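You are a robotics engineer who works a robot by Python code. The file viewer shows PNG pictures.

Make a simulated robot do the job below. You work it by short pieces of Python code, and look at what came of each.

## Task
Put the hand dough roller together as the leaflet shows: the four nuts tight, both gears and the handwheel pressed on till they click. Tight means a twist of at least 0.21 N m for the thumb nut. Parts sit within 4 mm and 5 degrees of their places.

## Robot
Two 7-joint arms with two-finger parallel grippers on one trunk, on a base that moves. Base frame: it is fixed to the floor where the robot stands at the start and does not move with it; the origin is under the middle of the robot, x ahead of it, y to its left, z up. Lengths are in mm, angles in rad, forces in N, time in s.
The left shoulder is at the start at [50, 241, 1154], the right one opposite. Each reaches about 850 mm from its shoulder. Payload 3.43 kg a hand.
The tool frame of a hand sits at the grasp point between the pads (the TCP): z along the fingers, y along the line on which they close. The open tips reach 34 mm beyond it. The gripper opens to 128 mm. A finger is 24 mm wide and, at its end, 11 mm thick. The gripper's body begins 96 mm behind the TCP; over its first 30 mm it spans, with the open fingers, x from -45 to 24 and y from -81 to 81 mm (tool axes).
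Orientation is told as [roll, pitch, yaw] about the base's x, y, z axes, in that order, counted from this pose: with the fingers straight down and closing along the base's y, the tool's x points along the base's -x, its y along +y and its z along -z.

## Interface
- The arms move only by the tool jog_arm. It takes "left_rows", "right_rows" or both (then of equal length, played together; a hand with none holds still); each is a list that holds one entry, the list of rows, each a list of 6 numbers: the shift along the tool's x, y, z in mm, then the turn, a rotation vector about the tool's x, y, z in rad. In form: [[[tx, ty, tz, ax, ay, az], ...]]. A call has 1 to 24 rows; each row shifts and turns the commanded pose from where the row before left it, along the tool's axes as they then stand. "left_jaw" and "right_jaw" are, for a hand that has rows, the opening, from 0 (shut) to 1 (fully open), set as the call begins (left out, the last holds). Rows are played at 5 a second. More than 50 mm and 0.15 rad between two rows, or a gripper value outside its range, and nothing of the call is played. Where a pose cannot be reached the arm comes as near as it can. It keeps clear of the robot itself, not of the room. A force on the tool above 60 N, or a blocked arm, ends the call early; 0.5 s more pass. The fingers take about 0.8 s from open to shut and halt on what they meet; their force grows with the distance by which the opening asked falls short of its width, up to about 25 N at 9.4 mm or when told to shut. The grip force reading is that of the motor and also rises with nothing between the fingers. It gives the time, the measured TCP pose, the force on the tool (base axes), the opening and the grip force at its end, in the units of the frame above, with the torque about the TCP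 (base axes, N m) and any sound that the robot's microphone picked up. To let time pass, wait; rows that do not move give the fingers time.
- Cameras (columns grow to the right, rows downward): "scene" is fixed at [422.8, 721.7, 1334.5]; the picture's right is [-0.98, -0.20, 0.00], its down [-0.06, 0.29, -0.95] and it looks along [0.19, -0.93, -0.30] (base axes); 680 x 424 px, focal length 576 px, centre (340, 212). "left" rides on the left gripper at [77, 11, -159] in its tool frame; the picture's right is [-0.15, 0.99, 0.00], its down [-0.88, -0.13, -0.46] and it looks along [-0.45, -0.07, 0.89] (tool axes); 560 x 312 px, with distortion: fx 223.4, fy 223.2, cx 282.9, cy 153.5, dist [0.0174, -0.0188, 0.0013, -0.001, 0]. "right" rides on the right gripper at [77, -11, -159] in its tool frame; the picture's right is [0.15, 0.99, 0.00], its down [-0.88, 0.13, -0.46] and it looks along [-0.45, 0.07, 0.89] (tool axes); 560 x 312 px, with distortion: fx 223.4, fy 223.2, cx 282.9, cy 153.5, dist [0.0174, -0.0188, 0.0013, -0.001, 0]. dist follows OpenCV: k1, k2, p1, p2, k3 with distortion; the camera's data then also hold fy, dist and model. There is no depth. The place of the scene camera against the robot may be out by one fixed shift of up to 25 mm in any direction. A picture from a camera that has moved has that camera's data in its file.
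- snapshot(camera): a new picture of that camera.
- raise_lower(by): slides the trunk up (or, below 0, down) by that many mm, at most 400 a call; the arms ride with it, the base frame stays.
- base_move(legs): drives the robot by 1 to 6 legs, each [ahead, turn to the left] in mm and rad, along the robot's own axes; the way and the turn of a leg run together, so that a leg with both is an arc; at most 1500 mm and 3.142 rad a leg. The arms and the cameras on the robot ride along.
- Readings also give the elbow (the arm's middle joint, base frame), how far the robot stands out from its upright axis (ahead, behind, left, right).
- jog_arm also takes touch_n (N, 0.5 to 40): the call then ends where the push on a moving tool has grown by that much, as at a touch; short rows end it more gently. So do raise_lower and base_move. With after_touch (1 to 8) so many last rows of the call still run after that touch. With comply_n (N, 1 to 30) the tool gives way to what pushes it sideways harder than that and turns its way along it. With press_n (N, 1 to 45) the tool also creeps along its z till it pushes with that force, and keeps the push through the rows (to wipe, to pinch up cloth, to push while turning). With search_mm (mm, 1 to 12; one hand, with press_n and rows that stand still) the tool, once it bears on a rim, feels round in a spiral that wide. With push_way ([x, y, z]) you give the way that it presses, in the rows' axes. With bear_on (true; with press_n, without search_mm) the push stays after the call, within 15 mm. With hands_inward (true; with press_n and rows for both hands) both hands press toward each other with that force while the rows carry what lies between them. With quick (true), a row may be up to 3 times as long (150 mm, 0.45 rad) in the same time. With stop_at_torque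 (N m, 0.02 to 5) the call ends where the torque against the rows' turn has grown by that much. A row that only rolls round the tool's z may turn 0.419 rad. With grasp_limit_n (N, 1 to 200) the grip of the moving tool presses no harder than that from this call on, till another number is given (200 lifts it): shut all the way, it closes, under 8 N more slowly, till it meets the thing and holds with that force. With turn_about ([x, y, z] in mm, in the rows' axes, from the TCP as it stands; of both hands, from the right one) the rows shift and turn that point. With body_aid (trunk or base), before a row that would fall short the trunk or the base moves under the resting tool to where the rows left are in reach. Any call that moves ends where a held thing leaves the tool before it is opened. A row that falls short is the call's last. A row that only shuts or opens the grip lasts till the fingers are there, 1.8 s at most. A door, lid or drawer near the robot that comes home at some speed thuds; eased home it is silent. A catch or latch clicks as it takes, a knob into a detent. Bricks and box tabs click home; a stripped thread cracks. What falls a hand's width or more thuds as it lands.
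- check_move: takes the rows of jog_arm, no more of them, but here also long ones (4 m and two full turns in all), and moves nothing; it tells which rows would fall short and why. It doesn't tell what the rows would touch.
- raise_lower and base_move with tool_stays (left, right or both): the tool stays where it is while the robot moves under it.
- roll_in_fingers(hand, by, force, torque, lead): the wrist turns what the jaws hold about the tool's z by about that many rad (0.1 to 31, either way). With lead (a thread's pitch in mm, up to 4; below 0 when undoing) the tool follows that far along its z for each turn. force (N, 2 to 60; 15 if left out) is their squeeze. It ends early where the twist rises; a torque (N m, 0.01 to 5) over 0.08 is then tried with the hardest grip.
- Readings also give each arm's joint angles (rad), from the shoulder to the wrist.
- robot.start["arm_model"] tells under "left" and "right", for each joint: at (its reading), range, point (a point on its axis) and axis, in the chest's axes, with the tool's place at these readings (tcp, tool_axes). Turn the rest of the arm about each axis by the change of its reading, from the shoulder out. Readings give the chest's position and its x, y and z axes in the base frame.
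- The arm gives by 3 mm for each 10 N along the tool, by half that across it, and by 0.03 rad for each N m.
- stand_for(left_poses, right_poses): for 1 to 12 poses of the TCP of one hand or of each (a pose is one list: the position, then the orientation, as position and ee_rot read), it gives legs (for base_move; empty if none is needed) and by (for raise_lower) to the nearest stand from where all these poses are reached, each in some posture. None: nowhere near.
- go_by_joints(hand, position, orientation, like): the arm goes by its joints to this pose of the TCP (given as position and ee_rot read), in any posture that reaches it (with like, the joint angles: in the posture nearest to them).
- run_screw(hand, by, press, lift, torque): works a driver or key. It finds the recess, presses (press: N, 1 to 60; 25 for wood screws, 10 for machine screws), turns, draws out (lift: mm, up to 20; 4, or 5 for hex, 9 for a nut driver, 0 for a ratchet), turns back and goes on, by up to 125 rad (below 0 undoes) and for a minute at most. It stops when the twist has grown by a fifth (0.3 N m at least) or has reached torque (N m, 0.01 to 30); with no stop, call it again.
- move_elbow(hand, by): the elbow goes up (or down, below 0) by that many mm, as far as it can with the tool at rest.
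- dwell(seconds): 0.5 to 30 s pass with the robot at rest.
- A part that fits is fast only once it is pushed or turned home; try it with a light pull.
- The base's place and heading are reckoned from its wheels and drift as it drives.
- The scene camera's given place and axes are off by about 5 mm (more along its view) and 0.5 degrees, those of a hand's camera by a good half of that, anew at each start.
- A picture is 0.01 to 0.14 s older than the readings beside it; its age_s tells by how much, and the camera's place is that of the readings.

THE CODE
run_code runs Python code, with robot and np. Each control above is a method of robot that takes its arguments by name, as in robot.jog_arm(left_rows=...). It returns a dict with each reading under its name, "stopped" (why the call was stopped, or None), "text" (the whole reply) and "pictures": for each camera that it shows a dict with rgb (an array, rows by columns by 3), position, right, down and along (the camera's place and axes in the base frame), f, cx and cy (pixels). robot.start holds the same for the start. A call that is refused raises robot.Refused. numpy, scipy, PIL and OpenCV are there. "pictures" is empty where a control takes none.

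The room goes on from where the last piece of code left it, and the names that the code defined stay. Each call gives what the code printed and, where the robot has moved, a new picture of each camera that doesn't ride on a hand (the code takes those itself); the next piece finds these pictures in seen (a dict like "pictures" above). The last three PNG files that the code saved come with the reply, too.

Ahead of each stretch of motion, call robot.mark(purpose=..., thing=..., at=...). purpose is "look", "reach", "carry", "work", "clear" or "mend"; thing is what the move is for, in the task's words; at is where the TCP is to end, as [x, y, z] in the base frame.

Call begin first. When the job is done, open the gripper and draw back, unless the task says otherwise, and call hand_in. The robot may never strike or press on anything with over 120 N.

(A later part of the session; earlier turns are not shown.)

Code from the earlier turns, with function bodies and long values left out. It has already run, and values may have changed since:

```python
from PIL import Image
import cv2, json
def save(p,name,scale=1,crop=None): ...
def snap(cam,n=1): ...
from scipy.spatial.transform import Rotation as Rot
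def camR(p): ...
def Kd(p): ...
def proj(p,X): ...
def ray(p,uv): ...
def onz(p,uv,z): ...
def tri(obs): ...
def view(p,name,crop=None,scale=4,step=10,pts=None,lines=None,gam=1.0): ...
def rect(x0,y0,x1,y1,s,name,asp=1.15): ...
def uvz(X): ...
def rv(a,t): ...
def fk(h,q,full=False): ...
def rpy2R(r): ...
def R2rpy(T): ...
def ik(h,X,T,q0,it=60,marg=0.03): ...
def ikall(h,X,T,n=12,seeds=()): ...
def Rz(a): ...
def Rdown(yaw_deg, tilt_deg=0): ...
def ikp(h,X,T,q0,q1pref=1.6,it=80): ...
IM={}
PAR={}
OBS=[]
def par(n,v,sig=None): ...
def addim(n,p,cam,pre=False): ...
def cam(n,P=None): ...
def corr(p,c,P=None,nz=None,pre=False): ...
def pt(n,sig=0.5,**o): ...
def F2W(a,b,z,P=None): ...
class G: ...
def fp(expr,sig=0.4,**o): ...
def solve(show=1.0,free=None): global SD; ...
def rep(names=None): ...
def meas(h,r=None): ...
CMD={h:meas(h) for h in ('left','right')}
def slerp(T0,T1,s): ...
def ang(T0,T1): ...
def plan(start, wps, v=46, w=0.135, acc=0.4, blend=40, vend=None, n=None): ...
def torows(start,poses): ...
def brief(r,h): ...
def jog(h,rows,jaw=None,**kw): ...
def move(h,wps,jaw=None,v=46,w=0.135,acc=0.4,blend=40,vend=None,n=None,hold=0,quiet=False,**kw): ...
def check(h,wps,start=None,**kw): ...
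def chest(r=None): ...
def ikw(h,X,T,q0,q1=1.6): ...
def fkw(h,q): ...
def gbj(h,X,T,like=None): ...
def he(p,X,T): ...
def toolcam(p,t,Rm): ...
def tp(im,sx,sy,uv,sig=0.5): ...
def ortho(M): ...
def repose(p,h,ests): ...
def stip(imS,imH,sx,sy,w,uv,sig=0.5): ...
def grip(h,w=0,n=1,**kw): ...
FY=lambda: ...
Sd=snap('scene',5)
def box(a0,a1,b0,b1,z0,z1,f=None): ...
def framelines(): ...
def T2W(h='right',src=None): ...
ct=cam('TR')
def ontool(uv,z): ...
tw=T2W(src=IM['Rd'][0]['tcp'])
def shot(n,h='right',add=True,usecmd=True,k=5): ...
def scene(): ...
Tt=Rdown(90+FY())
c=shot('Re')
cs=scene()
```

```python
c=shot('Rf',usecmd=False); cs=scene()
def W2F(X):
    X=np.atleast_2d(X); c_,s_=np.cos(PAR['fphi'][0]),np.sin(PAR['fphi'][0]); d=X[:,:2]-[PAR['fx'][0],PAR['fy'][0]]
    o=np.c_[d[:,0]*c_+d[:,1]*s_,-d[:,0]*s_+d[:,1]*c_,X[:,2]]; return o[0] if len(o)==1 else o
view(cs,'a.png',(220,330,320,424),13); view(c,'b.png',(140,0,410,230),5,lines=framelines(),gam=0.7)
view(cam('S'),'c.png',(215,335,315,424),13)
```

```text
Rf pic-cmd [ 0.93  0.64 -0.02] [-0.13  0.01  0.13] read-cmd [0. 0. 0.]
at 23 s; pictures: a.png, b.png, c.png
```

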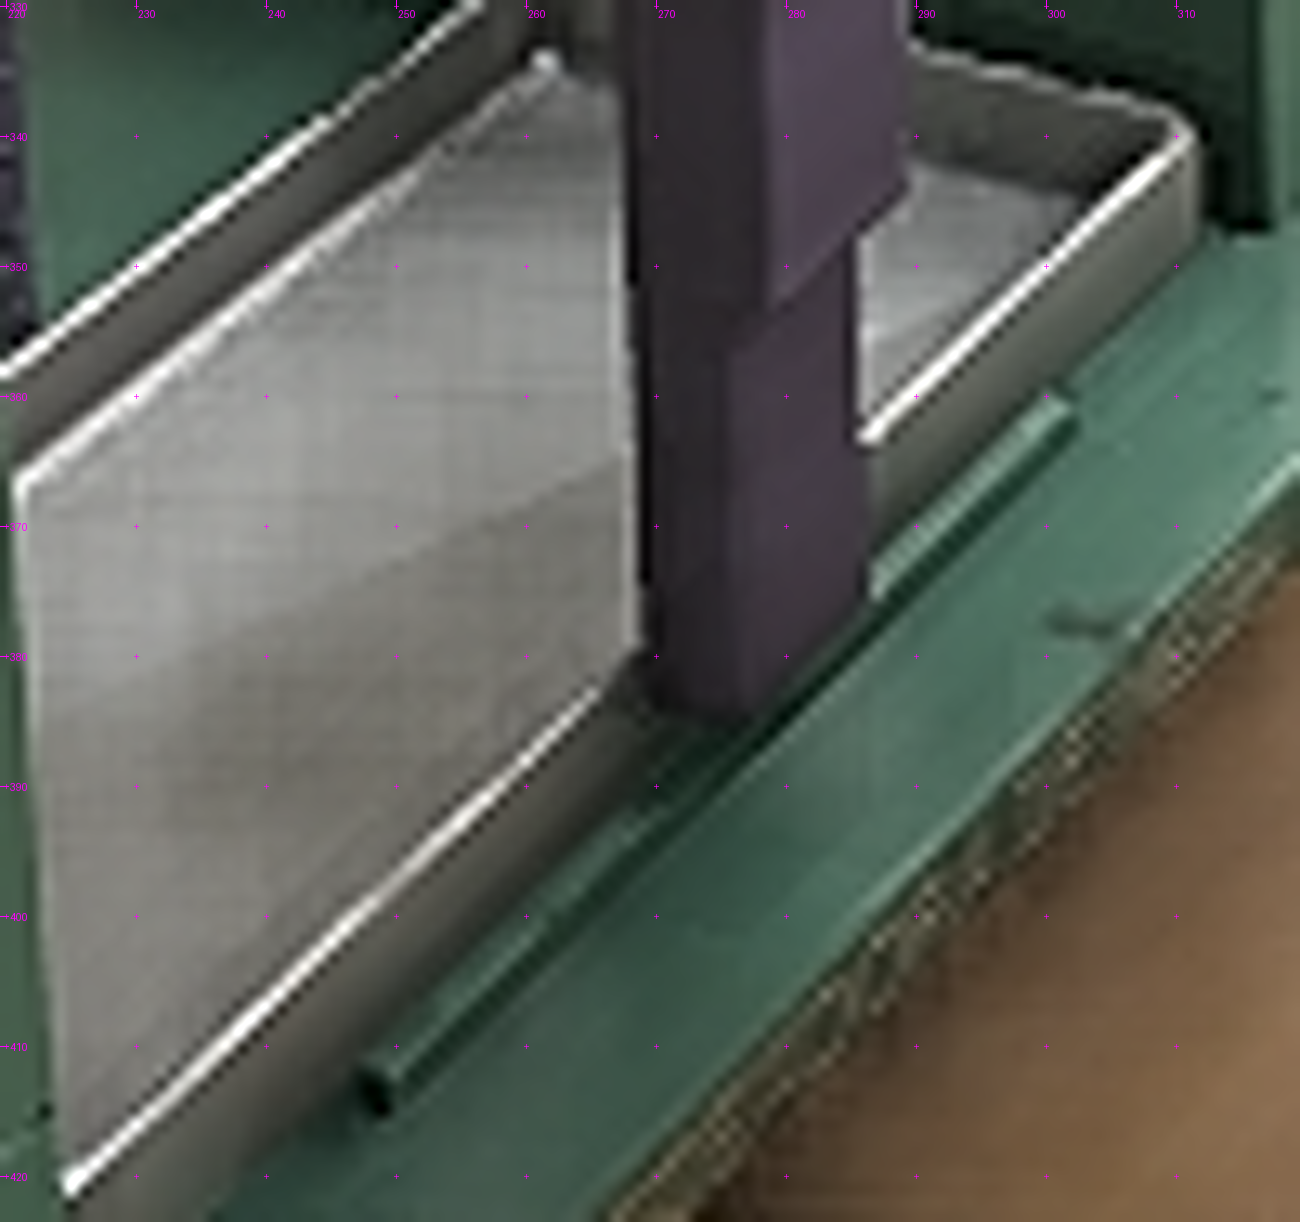

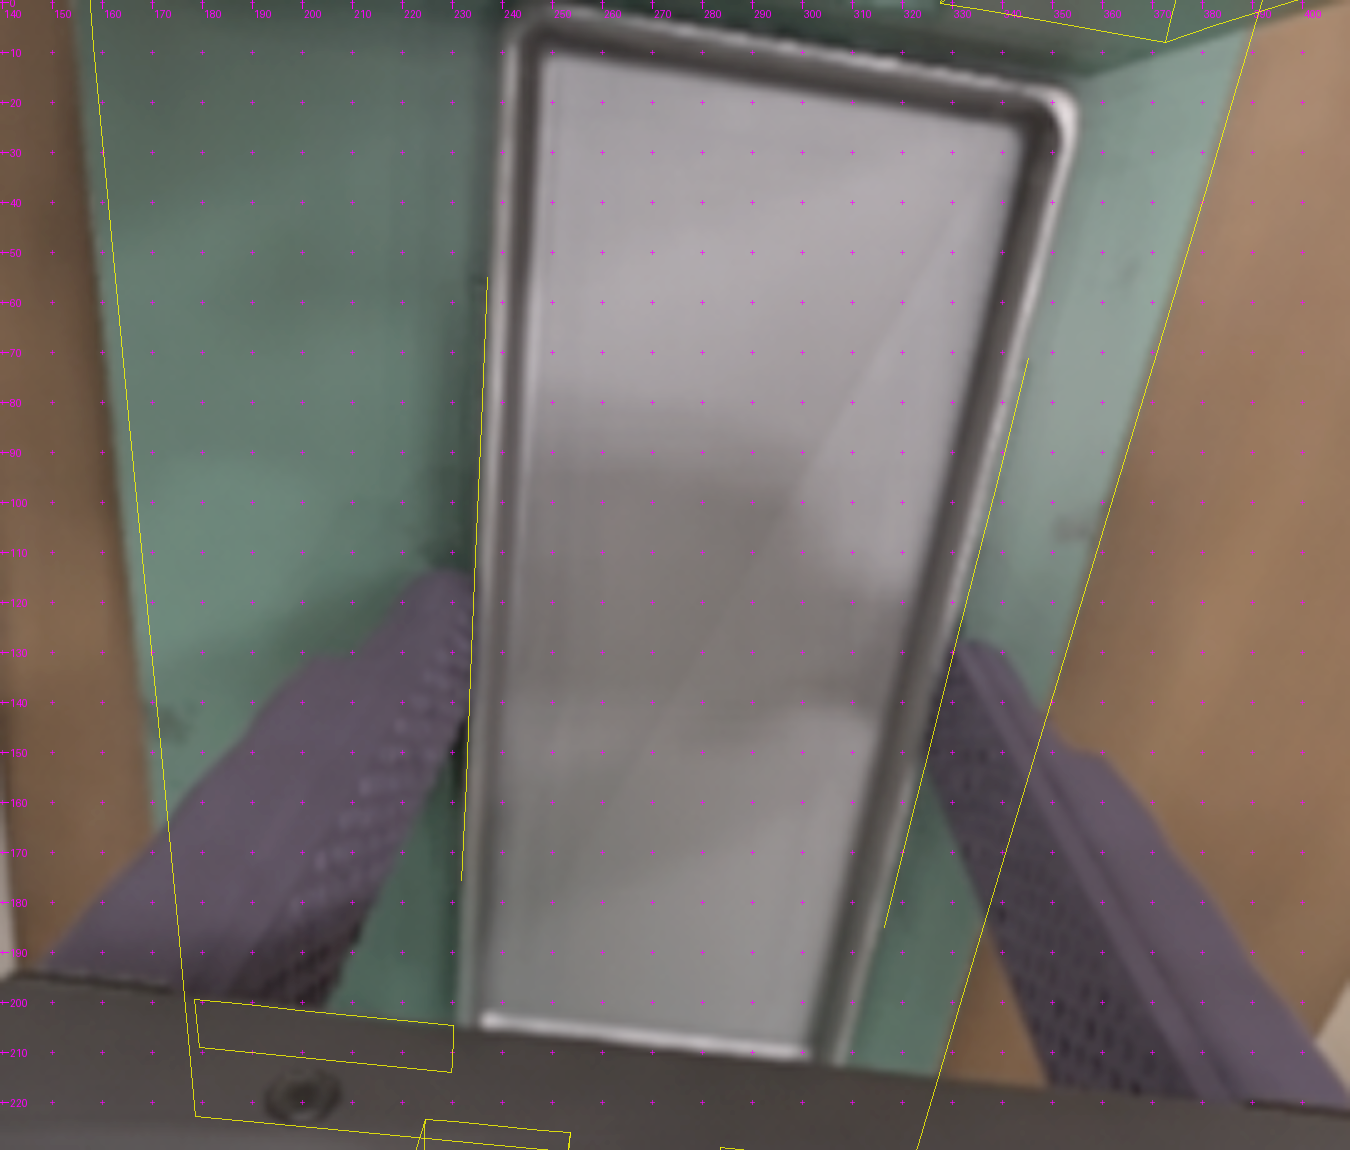

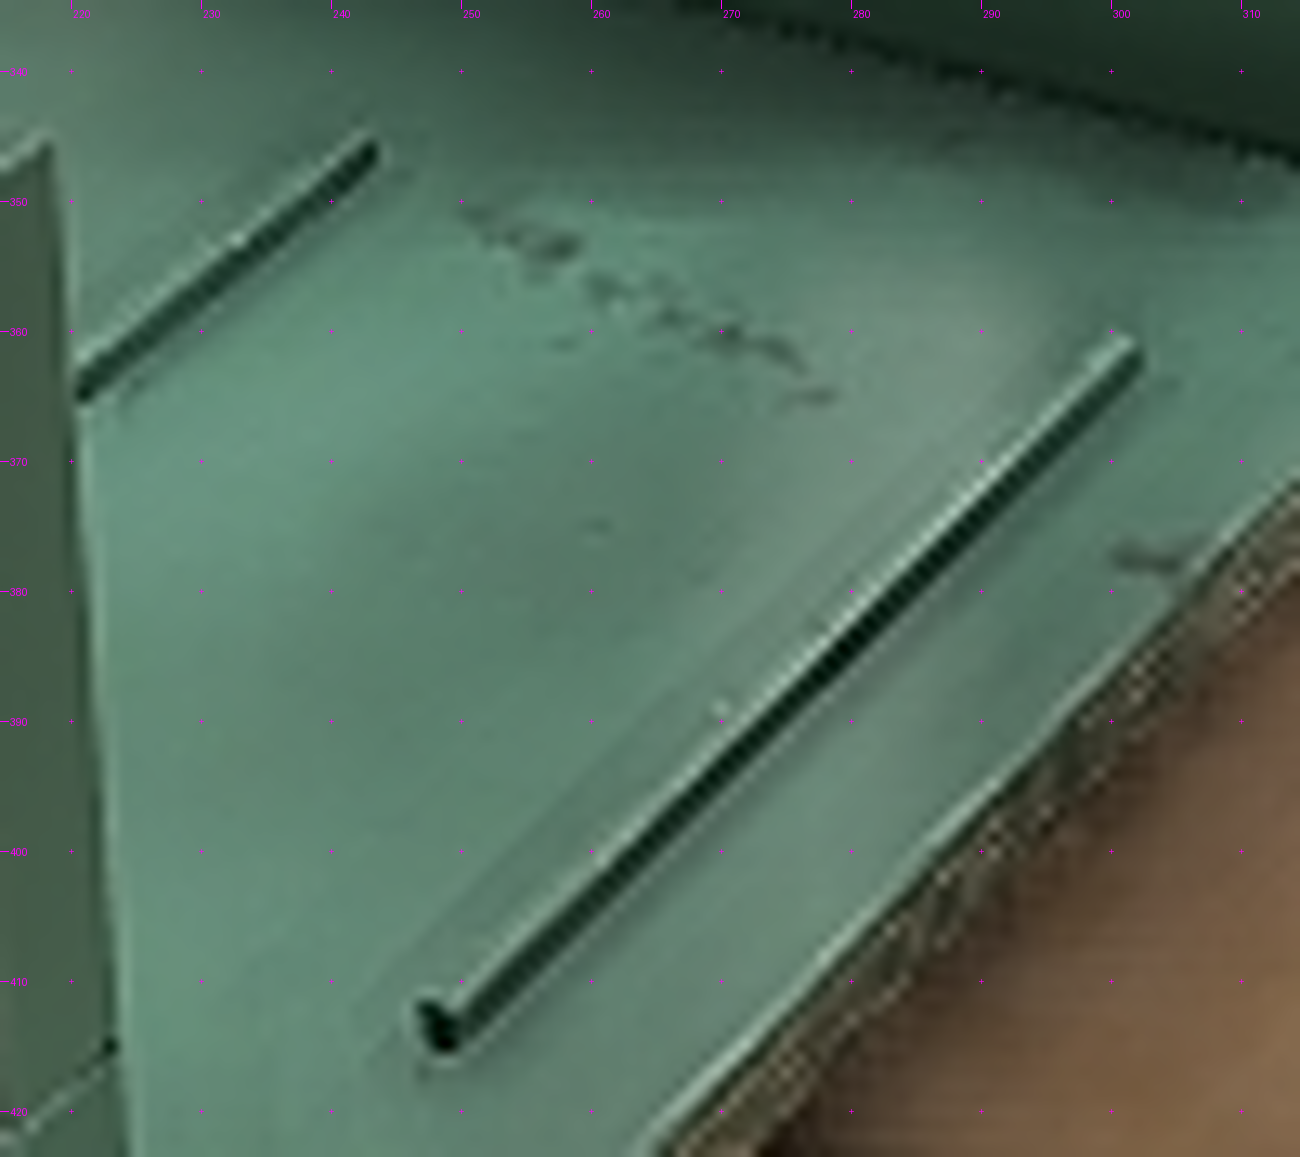

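```python
for z in (938.6,940.6,942.6):
    print(z); print(W2F(onz(cs,[(225,420.5),(250,397),(286.5,363),(310,340.5),(220,358.3),(256.5,330)],z)))
print('bottom'); 
for z in (923.6,927.6): print(W2F(onz(cs,[(311.7,348.5),(302,358),(236,423)],z)))
print('rail'); print(W2F(onz(cs,[(300.5,359.7),(302.3,361),(246.7,411.3),(249.5,412.3),(243.5,345.5),(220,363.3)],927.6))); print(W2F(onz(cs,[(302.3,363),(249.5,415.5),(243.5,347.5),(220.5,365.7)],923.6)))
print('tip',W2F(onz(cs,[(269.3,383.5),(277,384.7),(286.5,375)],935.6)))
print('TCP',W2F(meas('right')[0]))
print('hand edges',W2F(onz(c,[(155,10),(169.3,160),(387.5,8),(369.5,70),(327,213),(356.5,15)],923.6)))
ce=cam('Re'); print(W2F(onz(ce,[(159.5,10),(173.5,160),(384.5,8),(325,213),(354,15.3)],923.6)))
```

```text
938.6
[[-40.96  94.15 938.6 ]
 [-41.05  47.79 938.6 ]
 [-41.57 -31.21 938.6 ]
 [-41.2  -92.76 938.6 ]
 [ 39.92  -3.53 938.6 ]
 [ 39.54 -85.27 938.6 ]]
940.6
[[-42.68  96.26 940.6 ]
 [-42.77  50.13 940.6 ]
 [-43.29 -28.47 940.6 ]
 [-42.92 -89.7  940.6 ]
 [ 37.78  -0.92 940.6 ]
 [ 37.41 -82.25 940.6 ]]
942.6
[[-44.4   98.37 942.6 ]
 [-44.49  52.48 942.6 ]
 [-45.01 -25.72 942.6 ]
 [-44.64 -86.64 942.6 ]
 [ 35.65   1.69 942.6 ]
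 [ 35.28 -79.22 942.6 ]]
bottom
[[-40.72 -97.95 923.6 ]
 [-40.79 -71.21 923.6 ]
 [-41.52  76.52 923.6 ]]
[[-44.04 -92.   927.6 ]
 [-44.1  -65.52 927.6 ]
 [-44.83  80.76 927.6 ]]
rail
[[-44.39 -61.08 927.6 ]
 [-48.03 -59.39 927.6 ]
 [-43.53  58.73 927.6 ]
 [-47.37  58.84 927.6 ]
 [ 42.95 -58.15 927.6 ]
 [ 44.26  -8.16 927.6 ]]
[[-47.13 -60.84 923.6 ]
 [-47.37  59.15 923.6 ]
 [ 44.05 -59.38 923.6 ]
 [ 44.38  -8.96 923.6 ]]
tip [[-43.79  12.01 935.6 ]
 [-53.3   10.09 935.6 ]
 [-52.87 -12.31 935.6 ]]
TCP [  0.4    0.47 969.6 ]
hand edges [[ 110.12  -82.5   923.6 ]
 [ 111.14   51.35  923.6 ]
 [ -67.61 -108.87  923.6 ]
 [ -67.96  -63.04  923.6 ]
 [ -68.29  100.16  923.6 ]
 [ -45.09 -100.93  923.6 ]]
[[ 109.75  -83.31  923.6 ]
 [ 109.58   54.6   923.6 ]
 [ -68.06 -109.96  923.6 ]
 [ -68.62  105.7   923.6 ]
 [ -45.19 -101.57  923.6 ]]
at 23 s; pictures: none, as the robot has not moved
```

```python
for z in (938.6,940.6,942.6): print(z,W2F(onz(cs,[(289.5,333.0),(308,337.6),(260,325.7),(266,326.7)],z)).tolist())
cnt=[0]
def fline(im,expr,uv,t0,sig=0.4):
    # a point on a model line; expr uses t as the free coordinate
    cnt[0]+=1; n=f't{cnt[0]}'; par(n,t0); fp(expr.replace('@',n),sig,**{im:uv})
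for im,pts in (('Rf',[('a1',(155,10),-82),('a1',(169.3,160),51),('a0',(387.5,8),-108),('a0',(369.5,70),-63),('a0',(327,213),100)]),('Re',[('a1',(159.5,10),-83),('a1',(173.5,160),54),('a0',(384.5,8),-110),('a0',(325,213),105)]),('Rd',[('a1',(208.5,20),-90),('a1',(209,120),40),('a0',(352,10),-110)])):
    for e,uv,t in pts: fline(im,e+',@,zb',uv,t,0.5)
fp('-P,-W+T,zb',0.6,Rf=(356.5,15),Re=(354,15.3))
pt('stainN',0.5,S=(303,377.6),Rf=(354,105),Re=(352.3,102.7),La=(261.3,143.5)); pt('stainF',0.6,Rf=(173,143.5),Re=(176,141),La=(273.3,203.5),Ra=(344.3,208.3),Rd=(212,106.3))
stip('S','Rf',-1,1,84.3,(269.3,383.5),0.5)
solve(); rep(['c_scene','c_right','tip','fx','fy','fphi','zb','W','boardNL','r0','r1','zr','a0','a1','P','stainN','stainF']); print(PAR['n_Rf'],PAR['n_Re'],PAR['n_Rd'])
print(W2F(IM['Rf'][0]['tcp'][0]+PAR['n_Rf'][:3]))
```

```text
938.6 [[-6.014413181784732, -98.1850047642123, 938.6], [-35.01850283150846, -98.35963269668291, 938.6], [42.06655838108169, -97.80892159935131, 938.6], [32.86409958337738, -99.07285459241729, 938.6]]
940.6 [[-7.912967950478695, -95.09732205792693, 940.6], [-36.76951210536044, -95.27106164792515, 940.6], [39.92341290716644, -94.72315205004931, 940.6], [30.76776755382344, -95.98065534229879, 940.6]]
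942.6 [[-9.81152271917274, -92.00963935164171, 942.6], [-38.52052137921254, -92.18249059916744, 942.6], [37.78026743325121, -91.63738250074745, 942.6], [28.671435524269548, -92.88845609218005, 942.6]]
  res La -P,-W-T,zp [-1.1  -0.13]
  res R0 trayFL [0.31 1.03]
  res L0 trayNL [-0.28  1.31]
  res R0 trayFR [-1.06  0.82]
  res Rd a0,t12,zb [-4.5  -0.17]
rms 0.37007328418875046
c_scene [-13.5734, -1.9588, 10.504, 0.0041, 0.0011, 0.0005] +- [1.445, 1.31, 1.661, 0.0014, 0.0017, 0.0015]
c_right [-0.7147, 1.5725, -0.9286, -0.0032, 0.003, 0.0066] +- [0.5153, 0.539, 0.7703, 0.0019, 0.0019, 0.0017]
tip [11.75 64.95 34.08] +- [0.18 0.25 0.49]
fx [678.63] +- [0.45]
fy [124.68] +- [0.44]
fphi [-0.255] +- [0.0018]
zb [923.22] +- [0.78]
W [110.17] +- [0.25]
boardNL [447.8  -95.01 917.49] +- [0.6  0.69 0.99]
r0 [-46.36] +- [0.77]
r1 [45.67] +- [0.85]
zr [927.39] +- [0.93]
a0 [-69.63] +- [0.36]
a1 [109.27] +- [0.54]
P [46.63] +- [0.21]
stainN [607.52 109.38 923.23] +- [0.51 0.49 0.9 ]
stainF [788.83 128.71 921.39] +- [1.61 1.1  2.74]
[-0.87 -0.31 -0.14 -0.    0.    0.  ] [-0.29 -0.07  0.12 -0.    0.   -0.  ] [ 0.54  0.15 -0.2   0.   -0.    0.  ]
[ -0.59  -0.23 969.45]
at 23 s; pictures: none, as the robot has not moved
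```

```python
OBS[:]=[o for o in OBS if not(o[0]=='Rd' and not isinstance(o[1],str) and o[1].name=='a0,t12,zb')]; PAR.pop('t12')
solve(show=2)
cs=dict(cam('S'),rgb=cs['rgb']); c=cam('Rf')
for z in (937,938.5,940,941.5,943):
    a=W2F(onz(cs,[(289.5,333.0),(308,337.6)],z))[:,1].mean(); b=W2F(onz(c,[(262,1.3),(340,15.3)],z))[:,1].mean()
    f=W2F(onz(cs,[(225,420.5),(250,397),(286.5,363),(310,340.5)],z))[:,0].mean(); g=W2F(onz(c,[(352.3,35),(337.3,95),(308.3,205)],z))[:,0].mean()
    f2=W2F(onz(cs,[(220,358.3),(256.5,330)],z))[:,0].mean(); g2=W2F(onz(c,[(240.6,30),(237.8,100),(232.8,200)],z))[:,0].mean()
    print(z,'end S/H %.1f %.1f front %.1f %.1f rear %.1f %.1f'%(a,b,f,g,f2,g2))
print(PAR['zb'])
view(cs,'a.png',(245,315,325,395),14)
```

```text
rms 0.2969524677295653
937 end S/H -100.6 -99.2 front -40.0 -42.9 rear 41.5 40.4
938.5 end S/H -98.3 -99.0 front -41.3 -42.4 rear 39.9 40.2
940 end S/H -96.0 -98.9 front -42.6 -42.0 rear 38.3 39.9
941.5 end S/H -93.7 -98.7 front -43.9 -41.6 rear 36.7 39.7
943 end S/H -91.4 -98.5 front -45.2 -41.2 rear 35.1 39.4
[923.3]
at 23 s; pictures: a.png
```

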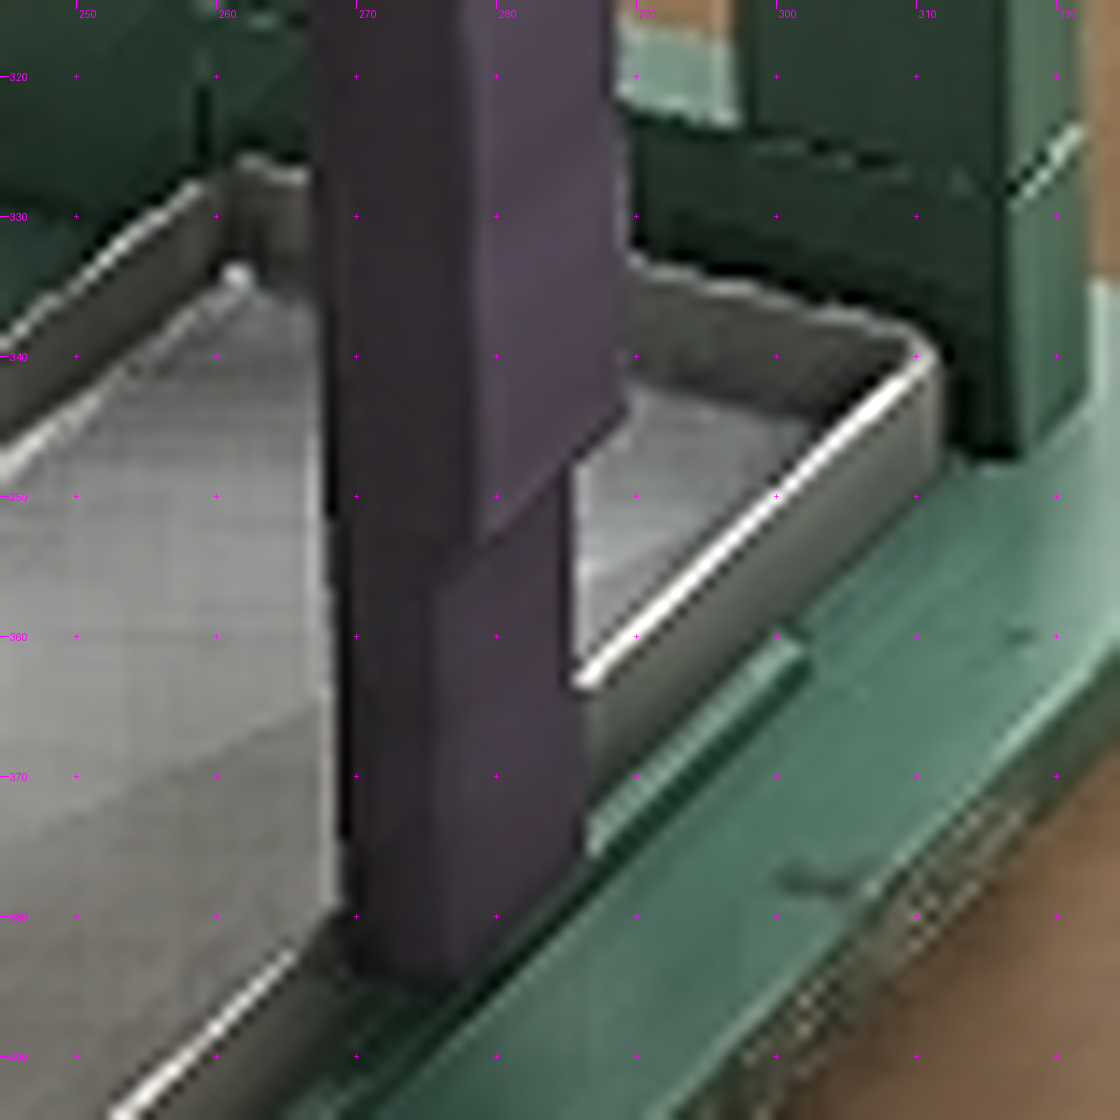

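```python
from scipy.ndimage import map_coordinates, gaussian_filter
def prof(p,a,b,n=None,ch=None):
    g=p['rgb'].astype(float); g=g.mean(2) if ch is None else g@np.array(ch,float)
    a=np.array(a,float); b=np.array(b,float); n=n or int(np.linalg.norm(b-a)*10)
    P=a+(b-a)*np.linspace(0,1,n)[:,None]; return P,map_coordinates(g,[P[:,1],P[:,0]],order=3)
for n in ('Rc','Rd','Re','Rf'):
    p=IM[n][0]; out=[]
    for a,b in [((238,30),(256,30)),((338,40),(356,40)),((233,190),(242,190)),((300,195),(312,195)),((300,8),(300,22))]:
        P,g=prof(p,a,b); out.append(P[np.argmin(g)].round(1).tolist())
    P,g=prof(p,(260,200),(260,208)); out.append(P[np.argmax(g)].round(1).tolist())
    print(n,out)
csd=dict(cam('S'),rgb=Sd['rgb'])
X,T=IM['Rd'][0]['tcp']; X=X+PAR['n_Rd'][:3]
for z in (26,28,30,32):
    zz=X[2]-z
    f=lambda uv:(onz(csd,uv,zz)-X)@T
    print(z,'right end',f([(282,236.3),(305,239.3)])[:,0],'left end',f([(155,286.3),(205,300)])[:,0],'front',f([(215,300.7),(260,272),(283,257),(307,241)])[:,1],'rear',f([(155,284),(205,257.5),(253,231.5)])[:,1])
```

```text
Rc [[247.8, 30.0], [349.4, 40.0], [236.2, 190.0], [310.2, 195.0], [300.0, 14.1], [260.0, 206.5]]
Rd [[243.9, 30.0], [344.8, 40.0], [235.4, 190.0], [307.1, 195.0], [300.0, 15.3], [260.0, 206.8]]
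Re [[244.6, 30.0], [343.6, 40.0], [235.6, 190.0], [306.4, 195.0], [300.0, 15.7], [260.0, 205.8]]
Rf [[244.7, 30.0], [343.7, 40.0], [235.6, 190.0], [306.5, 195.0], [300.0, 15.7], [260.0, 205.8]]
26 right end [91.78 94.98] left end [ -99.21 -102.08] front [44.24 43.92 43.16 41.63] rear [-37.26 -38.32 -40.9 ]
28 right end [96.55 99.77] left end [-95.96 -98.85] front [41.55 41.22 40.46 38.91] rear [-40.61 -41.68 -44.28]
30 right end [101.32 104.57] left end [-92.71 -95.62] front [38.85 38.52 37.75 36.2 ] rear [-43.95 -45.03 -47.65]
32 right end [106.09 109.37] left end [-89.47 -92.4 ] front [36.16 35.82 35.05 33.48] rear [-47.3  -48.38 -51.02]
at 23 s; pictures: none, as the robot has not moved
```

```python
Sx=dict(cam('S'),rgb=Sd['rgb'])
view(Sx,'a.png',(445,210,515,275),20); view(cam('R0'),'b.png',(160,75,290,160),11); view(cam('L0'),'c.png',(40,125,165,180),12)
```

```text
at 23 s; pictures: a.png, b.png, c.png
```

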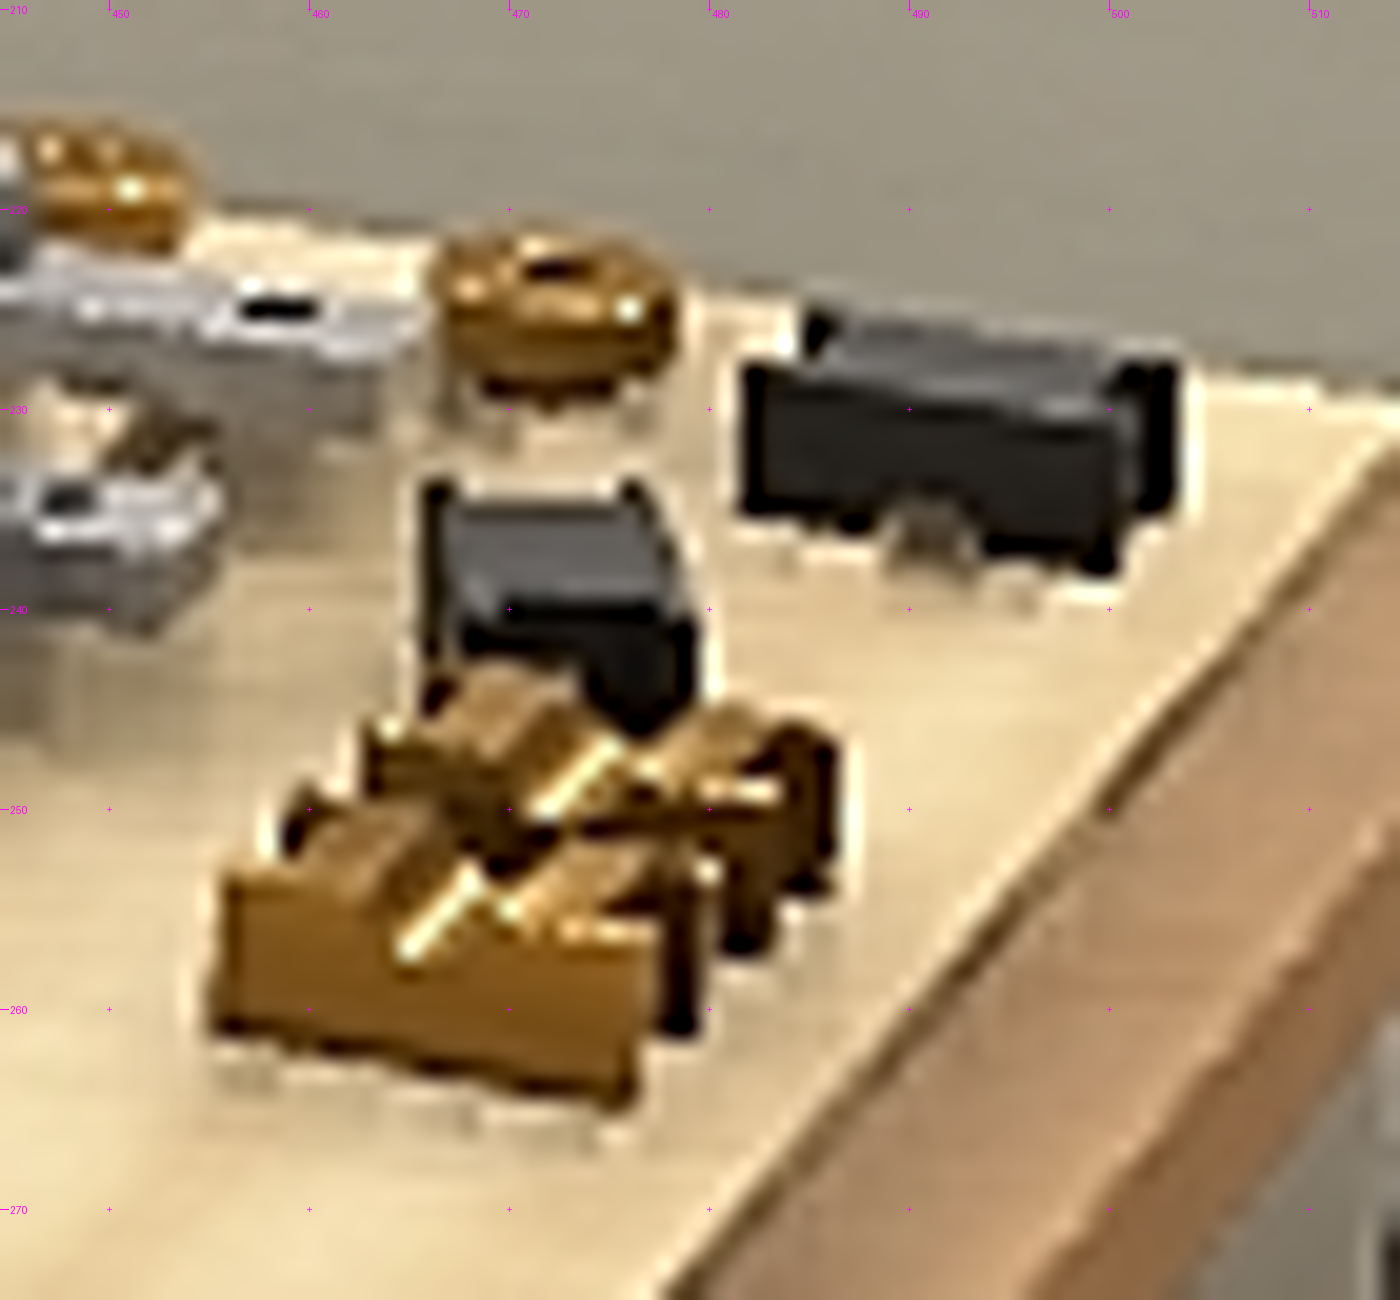

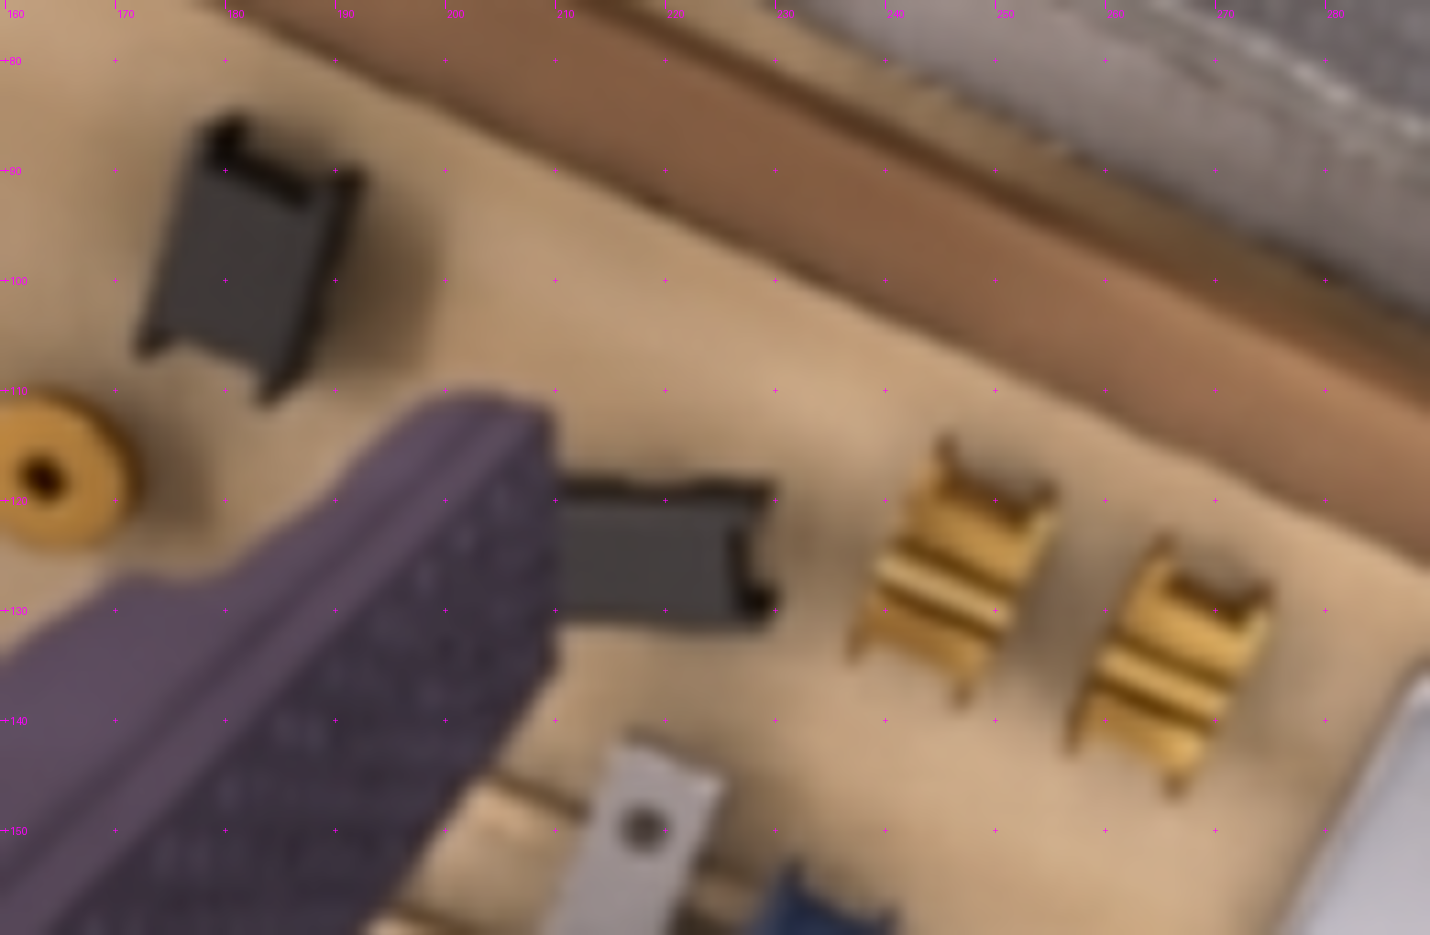

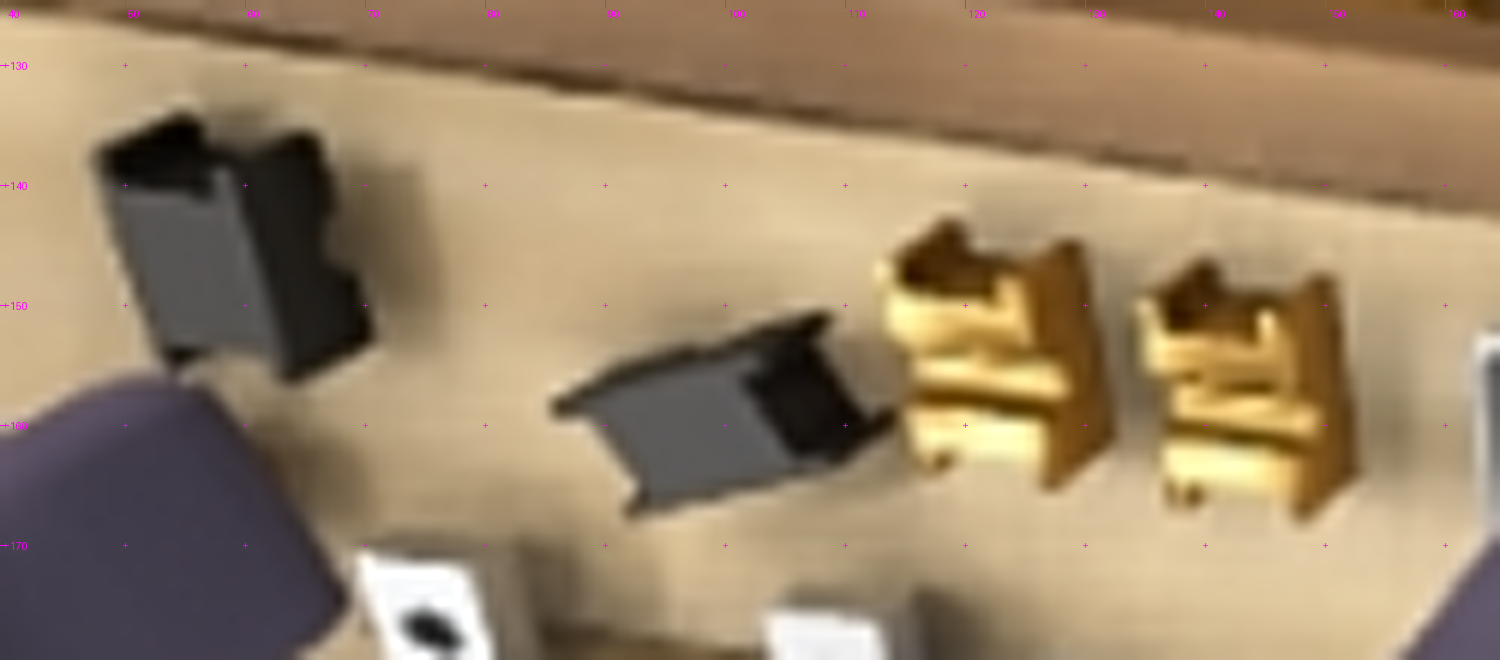

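```python
c0=cam('R0'); l0=cam('L0')
print(tri([(c0,np.array((266.3,147))),(l0,np.array((148,168))),(cs,np.array((455.6,252.8)))]))
print(tri([(c0,np.array((275.3,128.3))),(l0,np.array((145.3,150.5))),(cs,np.array((477,255.7)))]))
print(onz(cs,[(455.3,261.3),(476,265)],917.5))
for n,uv in dict(A=[(264.8,124),(275.3,128.3),(266.3,147),(256.8,143)],B=[(245.2,115),(255.5,119.2),(246.8,138.7),(236.8,134.7)],K1=[(178,86.5),(190,91.5),(183.5,111.3),(172.3,106.7)],K2=[(229.5,120),(229,131.7),(211,131.3)]).items():
    Q=onz(c0,uv,932); print(n,Q.mean(0),Q.round(1).tolist(),np.degrees(np.arctan2(*(Q[2]-Q[1])[1::-1])),np.linalg.norm(Q[2]-Q[1]),np.linalg.norm(Q[0]-Q[1]))
print(onz(l0,[(85.5,158.3),(91.7,167.7),(109.5,163)],932))
```

```text
(array([ 426.72, -333.74,  935.59]), [array([-0.1, -0. ]), array([ 0.1, -0.2]), array([-0.2, -0.2])])
(array([ 385.86, -320.44,  937.  ]), [array([-0.3,  1.1]), array([ 0. , -0.4]), array([0.7, 0.3])])
[[ 425.88 -334.49  917.5 ]
 [ 387.5  -323.41  917.5 ]]
A [ 403.8  -337.21  932.  ] [[379.3, -341.4, 932.0], [385.5, -320.0, 932.0], [428.5, -333.7, 932.0], [422.0, -353.7, 932.0]] -17.609242218999785 45.11323538567318 22.244261831380648
B [ 390.43 -377.34  932.  ] [[366.0, -380.2, 932.0], [371.8, -360.1, 932.0], [415.0, -374.4, 932.0], [408.9, -394.6, 932.0]] -18.325740602937955 45.50983736918046 20.961966831206414
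K1 [ 351.12 -499.04  932.  ] [[328.5, -502.5, 932.0], [334.7, -481.7, 932.0], [373.8, -496.0, 932.0], [367.5, -516.0, 932.0]] -20.047356604625065 41.607168566529424 21.64610673369885
K2 [ 397.48 -421.73  932.  ] [[379.9, -409.7, 932.0], [404.4, -410.2, 932.0], [408.1, -445.3, 932.0]] -84.00043208471016 35.368122991833104 24.502260181471097
[[ 385.92 -455.96  932.  ]
 [ 409.15 -455.41  932.  ]
 [ 404.48 -411.83  932.  ]]
at 23 s; pictures: none, as the robot has not moved
```

```python
def move(h,wps,jaw=None,v=46,w=0.135,acc=0.4,blend=40,vend=None,n=None,hold=0,pre=0,quiet=False,sync=0.3,**kw):
    poses=[CMD[h]]*pre+plan(CMD[h],wps,v,w,acc,blend,vend,n); poses+= [poses[-1]]*hold
    k=-(-len(poses)//24); per=-(-len(poses)//k)
    for i in range(0,len(poses),per):
        ch=poses[i:i+per]; st0=CMD[h]; r=jog(h,torows(CMD[h],ch),jaw if i==0 else None,**kw); CMD[h]=ch[-1]
        if r['stopped']: break
    X,T=meas(h)
    if r['stopped']:
        path=[st0]+ch; best=None
        for (A,TA),(B,TB) in zip(path[:-1],path[1:]):
            d=B-A; s=np.clip((X-A)@d/max(d@d,1e-9),0,1); P=A+s*d; Tq=slerp(TA,TB,s); e=np.linalg.norm(P-X)+50*ang(Tq,T)
            if best is None or e<best[0]: best=(e,P,Tq)
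        CMD[h]=best[1:]
    if not quiet or r['stopped']: brief(r,h)
    if not r['stopped'] and sync and np.linalg.norm(r[h+'_contact_force'])<4.5 and 'press_n' not in kw:
        s=sync if np.linalg.norm(X-CMD[h][0])<3 else 1
        CMD[h]=(CMD[h][0]+s*(X-CMD[h][0]),slerp(CMD[h][1],T,s))
    return r
def brief(r,h):
    X,T=meas(h,r); e=X-CMD[h][0]; a=Rot.from_matrix(T@CMD[h][1].T).as_rotvec()
    print(f"t={r['clock']} {h} pos {X} F-frame {W2F(X)} rpy {np.degrees(R2rpy(T))} err {e} {np.degrees(a)}\n   F {np.array(r[h+'_contact_force'])} M {np.array(r[h+'_moment'])} w {r[h+'_width']} g {r[h+'_grip_force']} q {np.array(r[h+'_joint angles'])} elbow z {r[h+'_elbow'][2]} chest z {r['chest position'][2]}")
    known=('clock','left_','right_','trunk travel','robot x','stands out','chest ','right joints allow','left joints allow')
    ex=[l for l in r['text'].split('\n') if not l.startswith(known)]
    if ex: print('   >>',' | '.join(ex))
CMD['right']=(np.array([678.2,124.4,969.6]),Rdown(75.25))
robot.mark(purpose='clear',thing='tray',at=[678,124,1105])
r=move('right',[([678.2,124.4,1060],CMD['right'][1])],jaw=98,pre=2,vend=0.8)
csT=scene()
robot.mark(purpose='reach',thing='brass bearing block',at=[403,-337,1000])
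r=move('right',[([678.2,124.4,1112],Rdown(72),25),([600,-60,1110],Rdown(35),60),([415,-322,1050],Rdown(-15),40),([403,-337,1000],Rdown(-18))],jaw=32)
c=shot('Rg'); view(c,'a.png',(170,20,400,220),6); view(scene(),'b.png',(150,300,350,424),7)
```

```text
t=25.1 right pos [ 677.2  126.9 1059.4] F-frame [  -1.97    1.84 1059.4 ] rpy [ 0.   -0.11 75.17] err [-1.   2.5 -0.6] [ 0.11 -0.03 -0.08]
   F [-0.6 -1.1 -0.3] M [ 0.01 -0.03  0.05] w 98.3 g 0.0 q [ 1.7   0.38 -1.49  1.42  1.67 -1.72 -0.14] elbow z 1249.0 chest z 1207.8
t=28.8 right pos [ 402.1 -338.2  997.9] F-frame [-150.78 -517.64  997.9 ] rpy [  0.    -0.11 -17.53] err [-0.9 -1.2 -2.1] [-0.03 -0.11  0.47]
   F [ 0.6  0.4 -0.1] M [-0.04  0.    0.03] w 32.2 g 0.1 q [ 1.53  2.22 -1.46  2.22  1.64 -1.62  0.43] elbow z 1219.4 chest z 1208.2
Rg pic-cmd [ 1.04 -2.51 -1.12] [ 0.17 -0.03  0.37] read-cmd [-0.63 -0.84 -1.47]
at 29 s; pictures: scene, a.png, b.png
```

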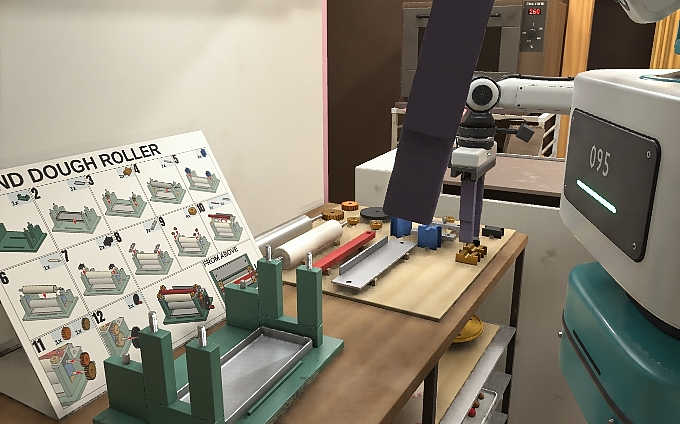

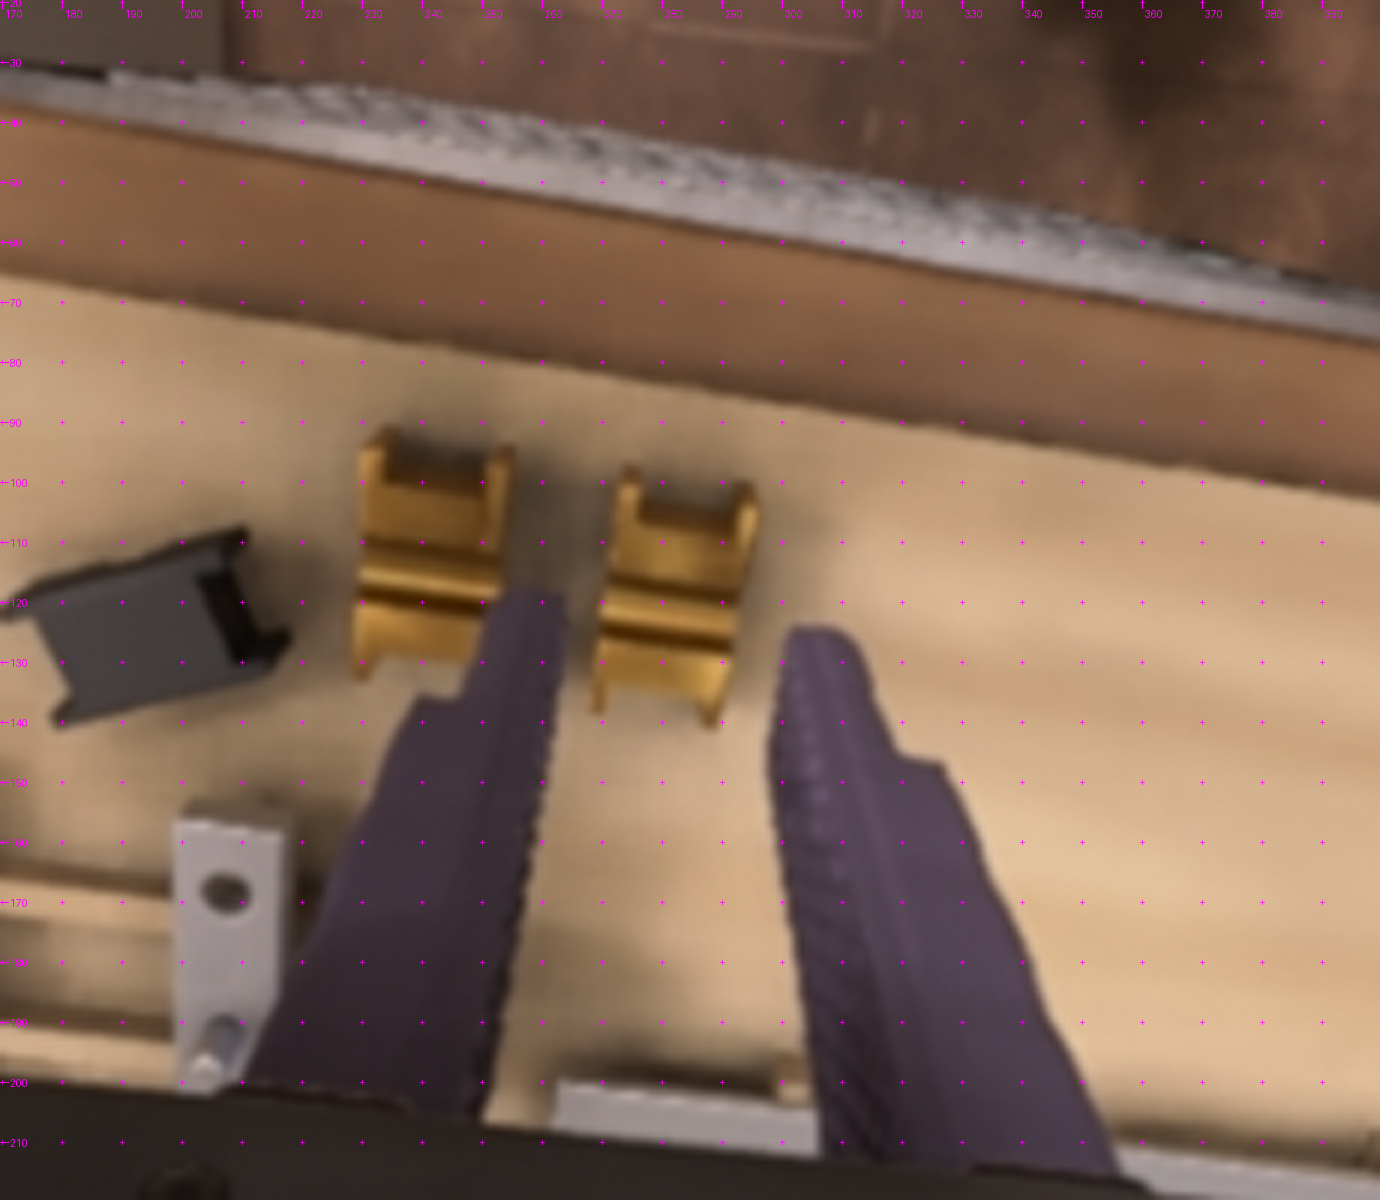

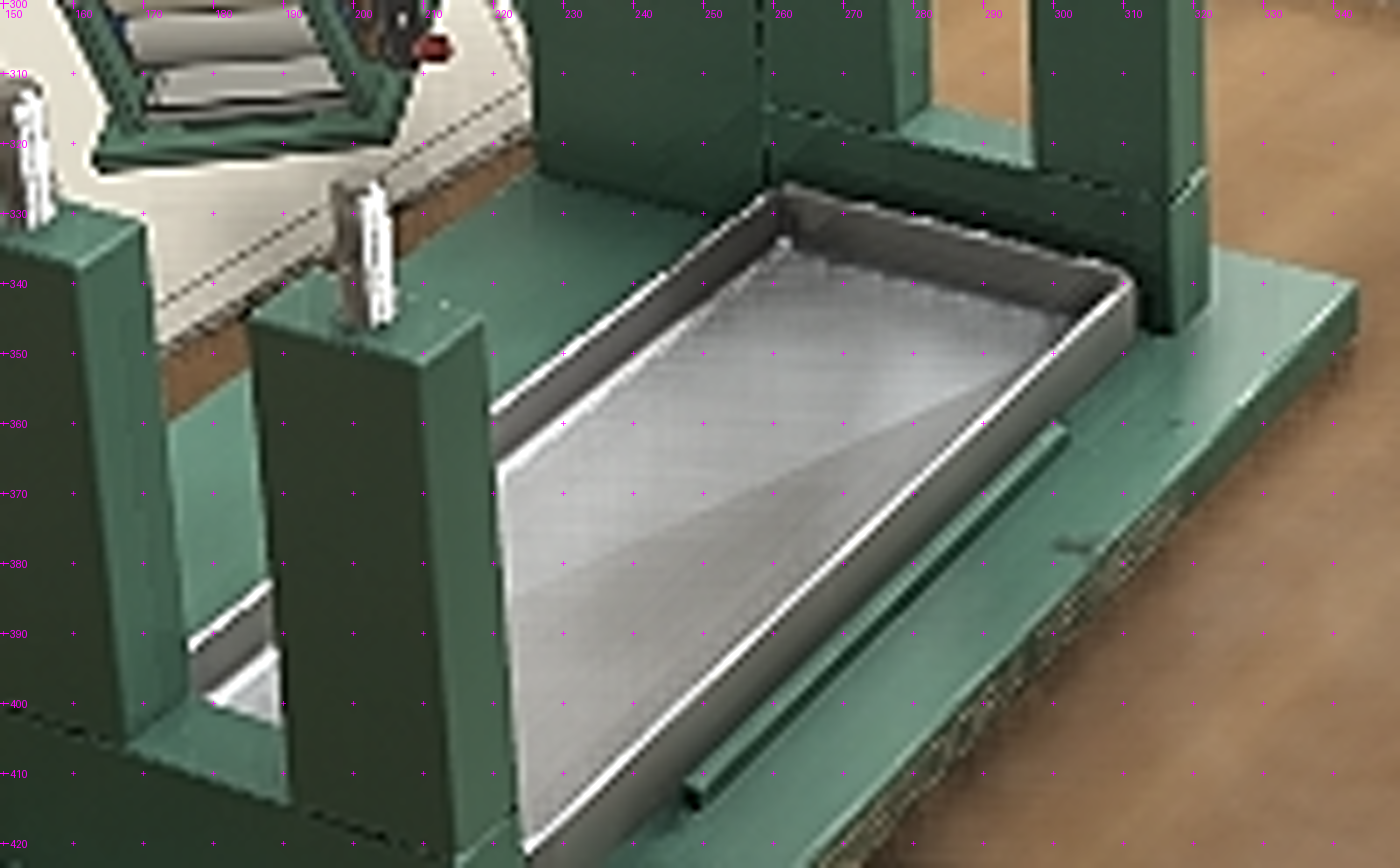

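```python
view(c,'a.png',(220,85,310,150),16)
Xg,Tg=IM['Rg'][0]['tcp']; print(Xg)
def relpose(c,uv,z):
    Q=onz(c,uv,z); print(Q.round(1).tolist()); return Q
for uv in ([(274.3,100.7),(294.3,103.3),(288,140.8),(269.2,138.3)],[(231.5,94),(253,97),(230,132.8)]):
    Q=relpose(c,uv,935.5); print(Q.mean(0),(Q.mean(0)-Xg)@Tg)
print(onz(c,[(207,168.5)],PAR['cap1n'][2]),PAR['cap1n'])
```

```text
[ 402.87 -338.48  998.51]
[[379.0, -341.0, 935.5], [384.9, -321.7, 935.5], [424.6, -334.3, 935.5], [418.3, -353.9, 935.5]]
[ 401.7  -337.72  935.5 ] [ 1.4   0.31 63.  ]
[[365.5, -381.2, 935.5], [371.9, -361.1, 935.5], [405.0, -393.9, 935.5]]
[ 380.79 -378.72  935.5 ] [  8.91 -45.1   62.95]
[ 442.06 -430.71  938.13] [ 443.8  -430.    938.13]
at 29 s; pictures: a.png
```

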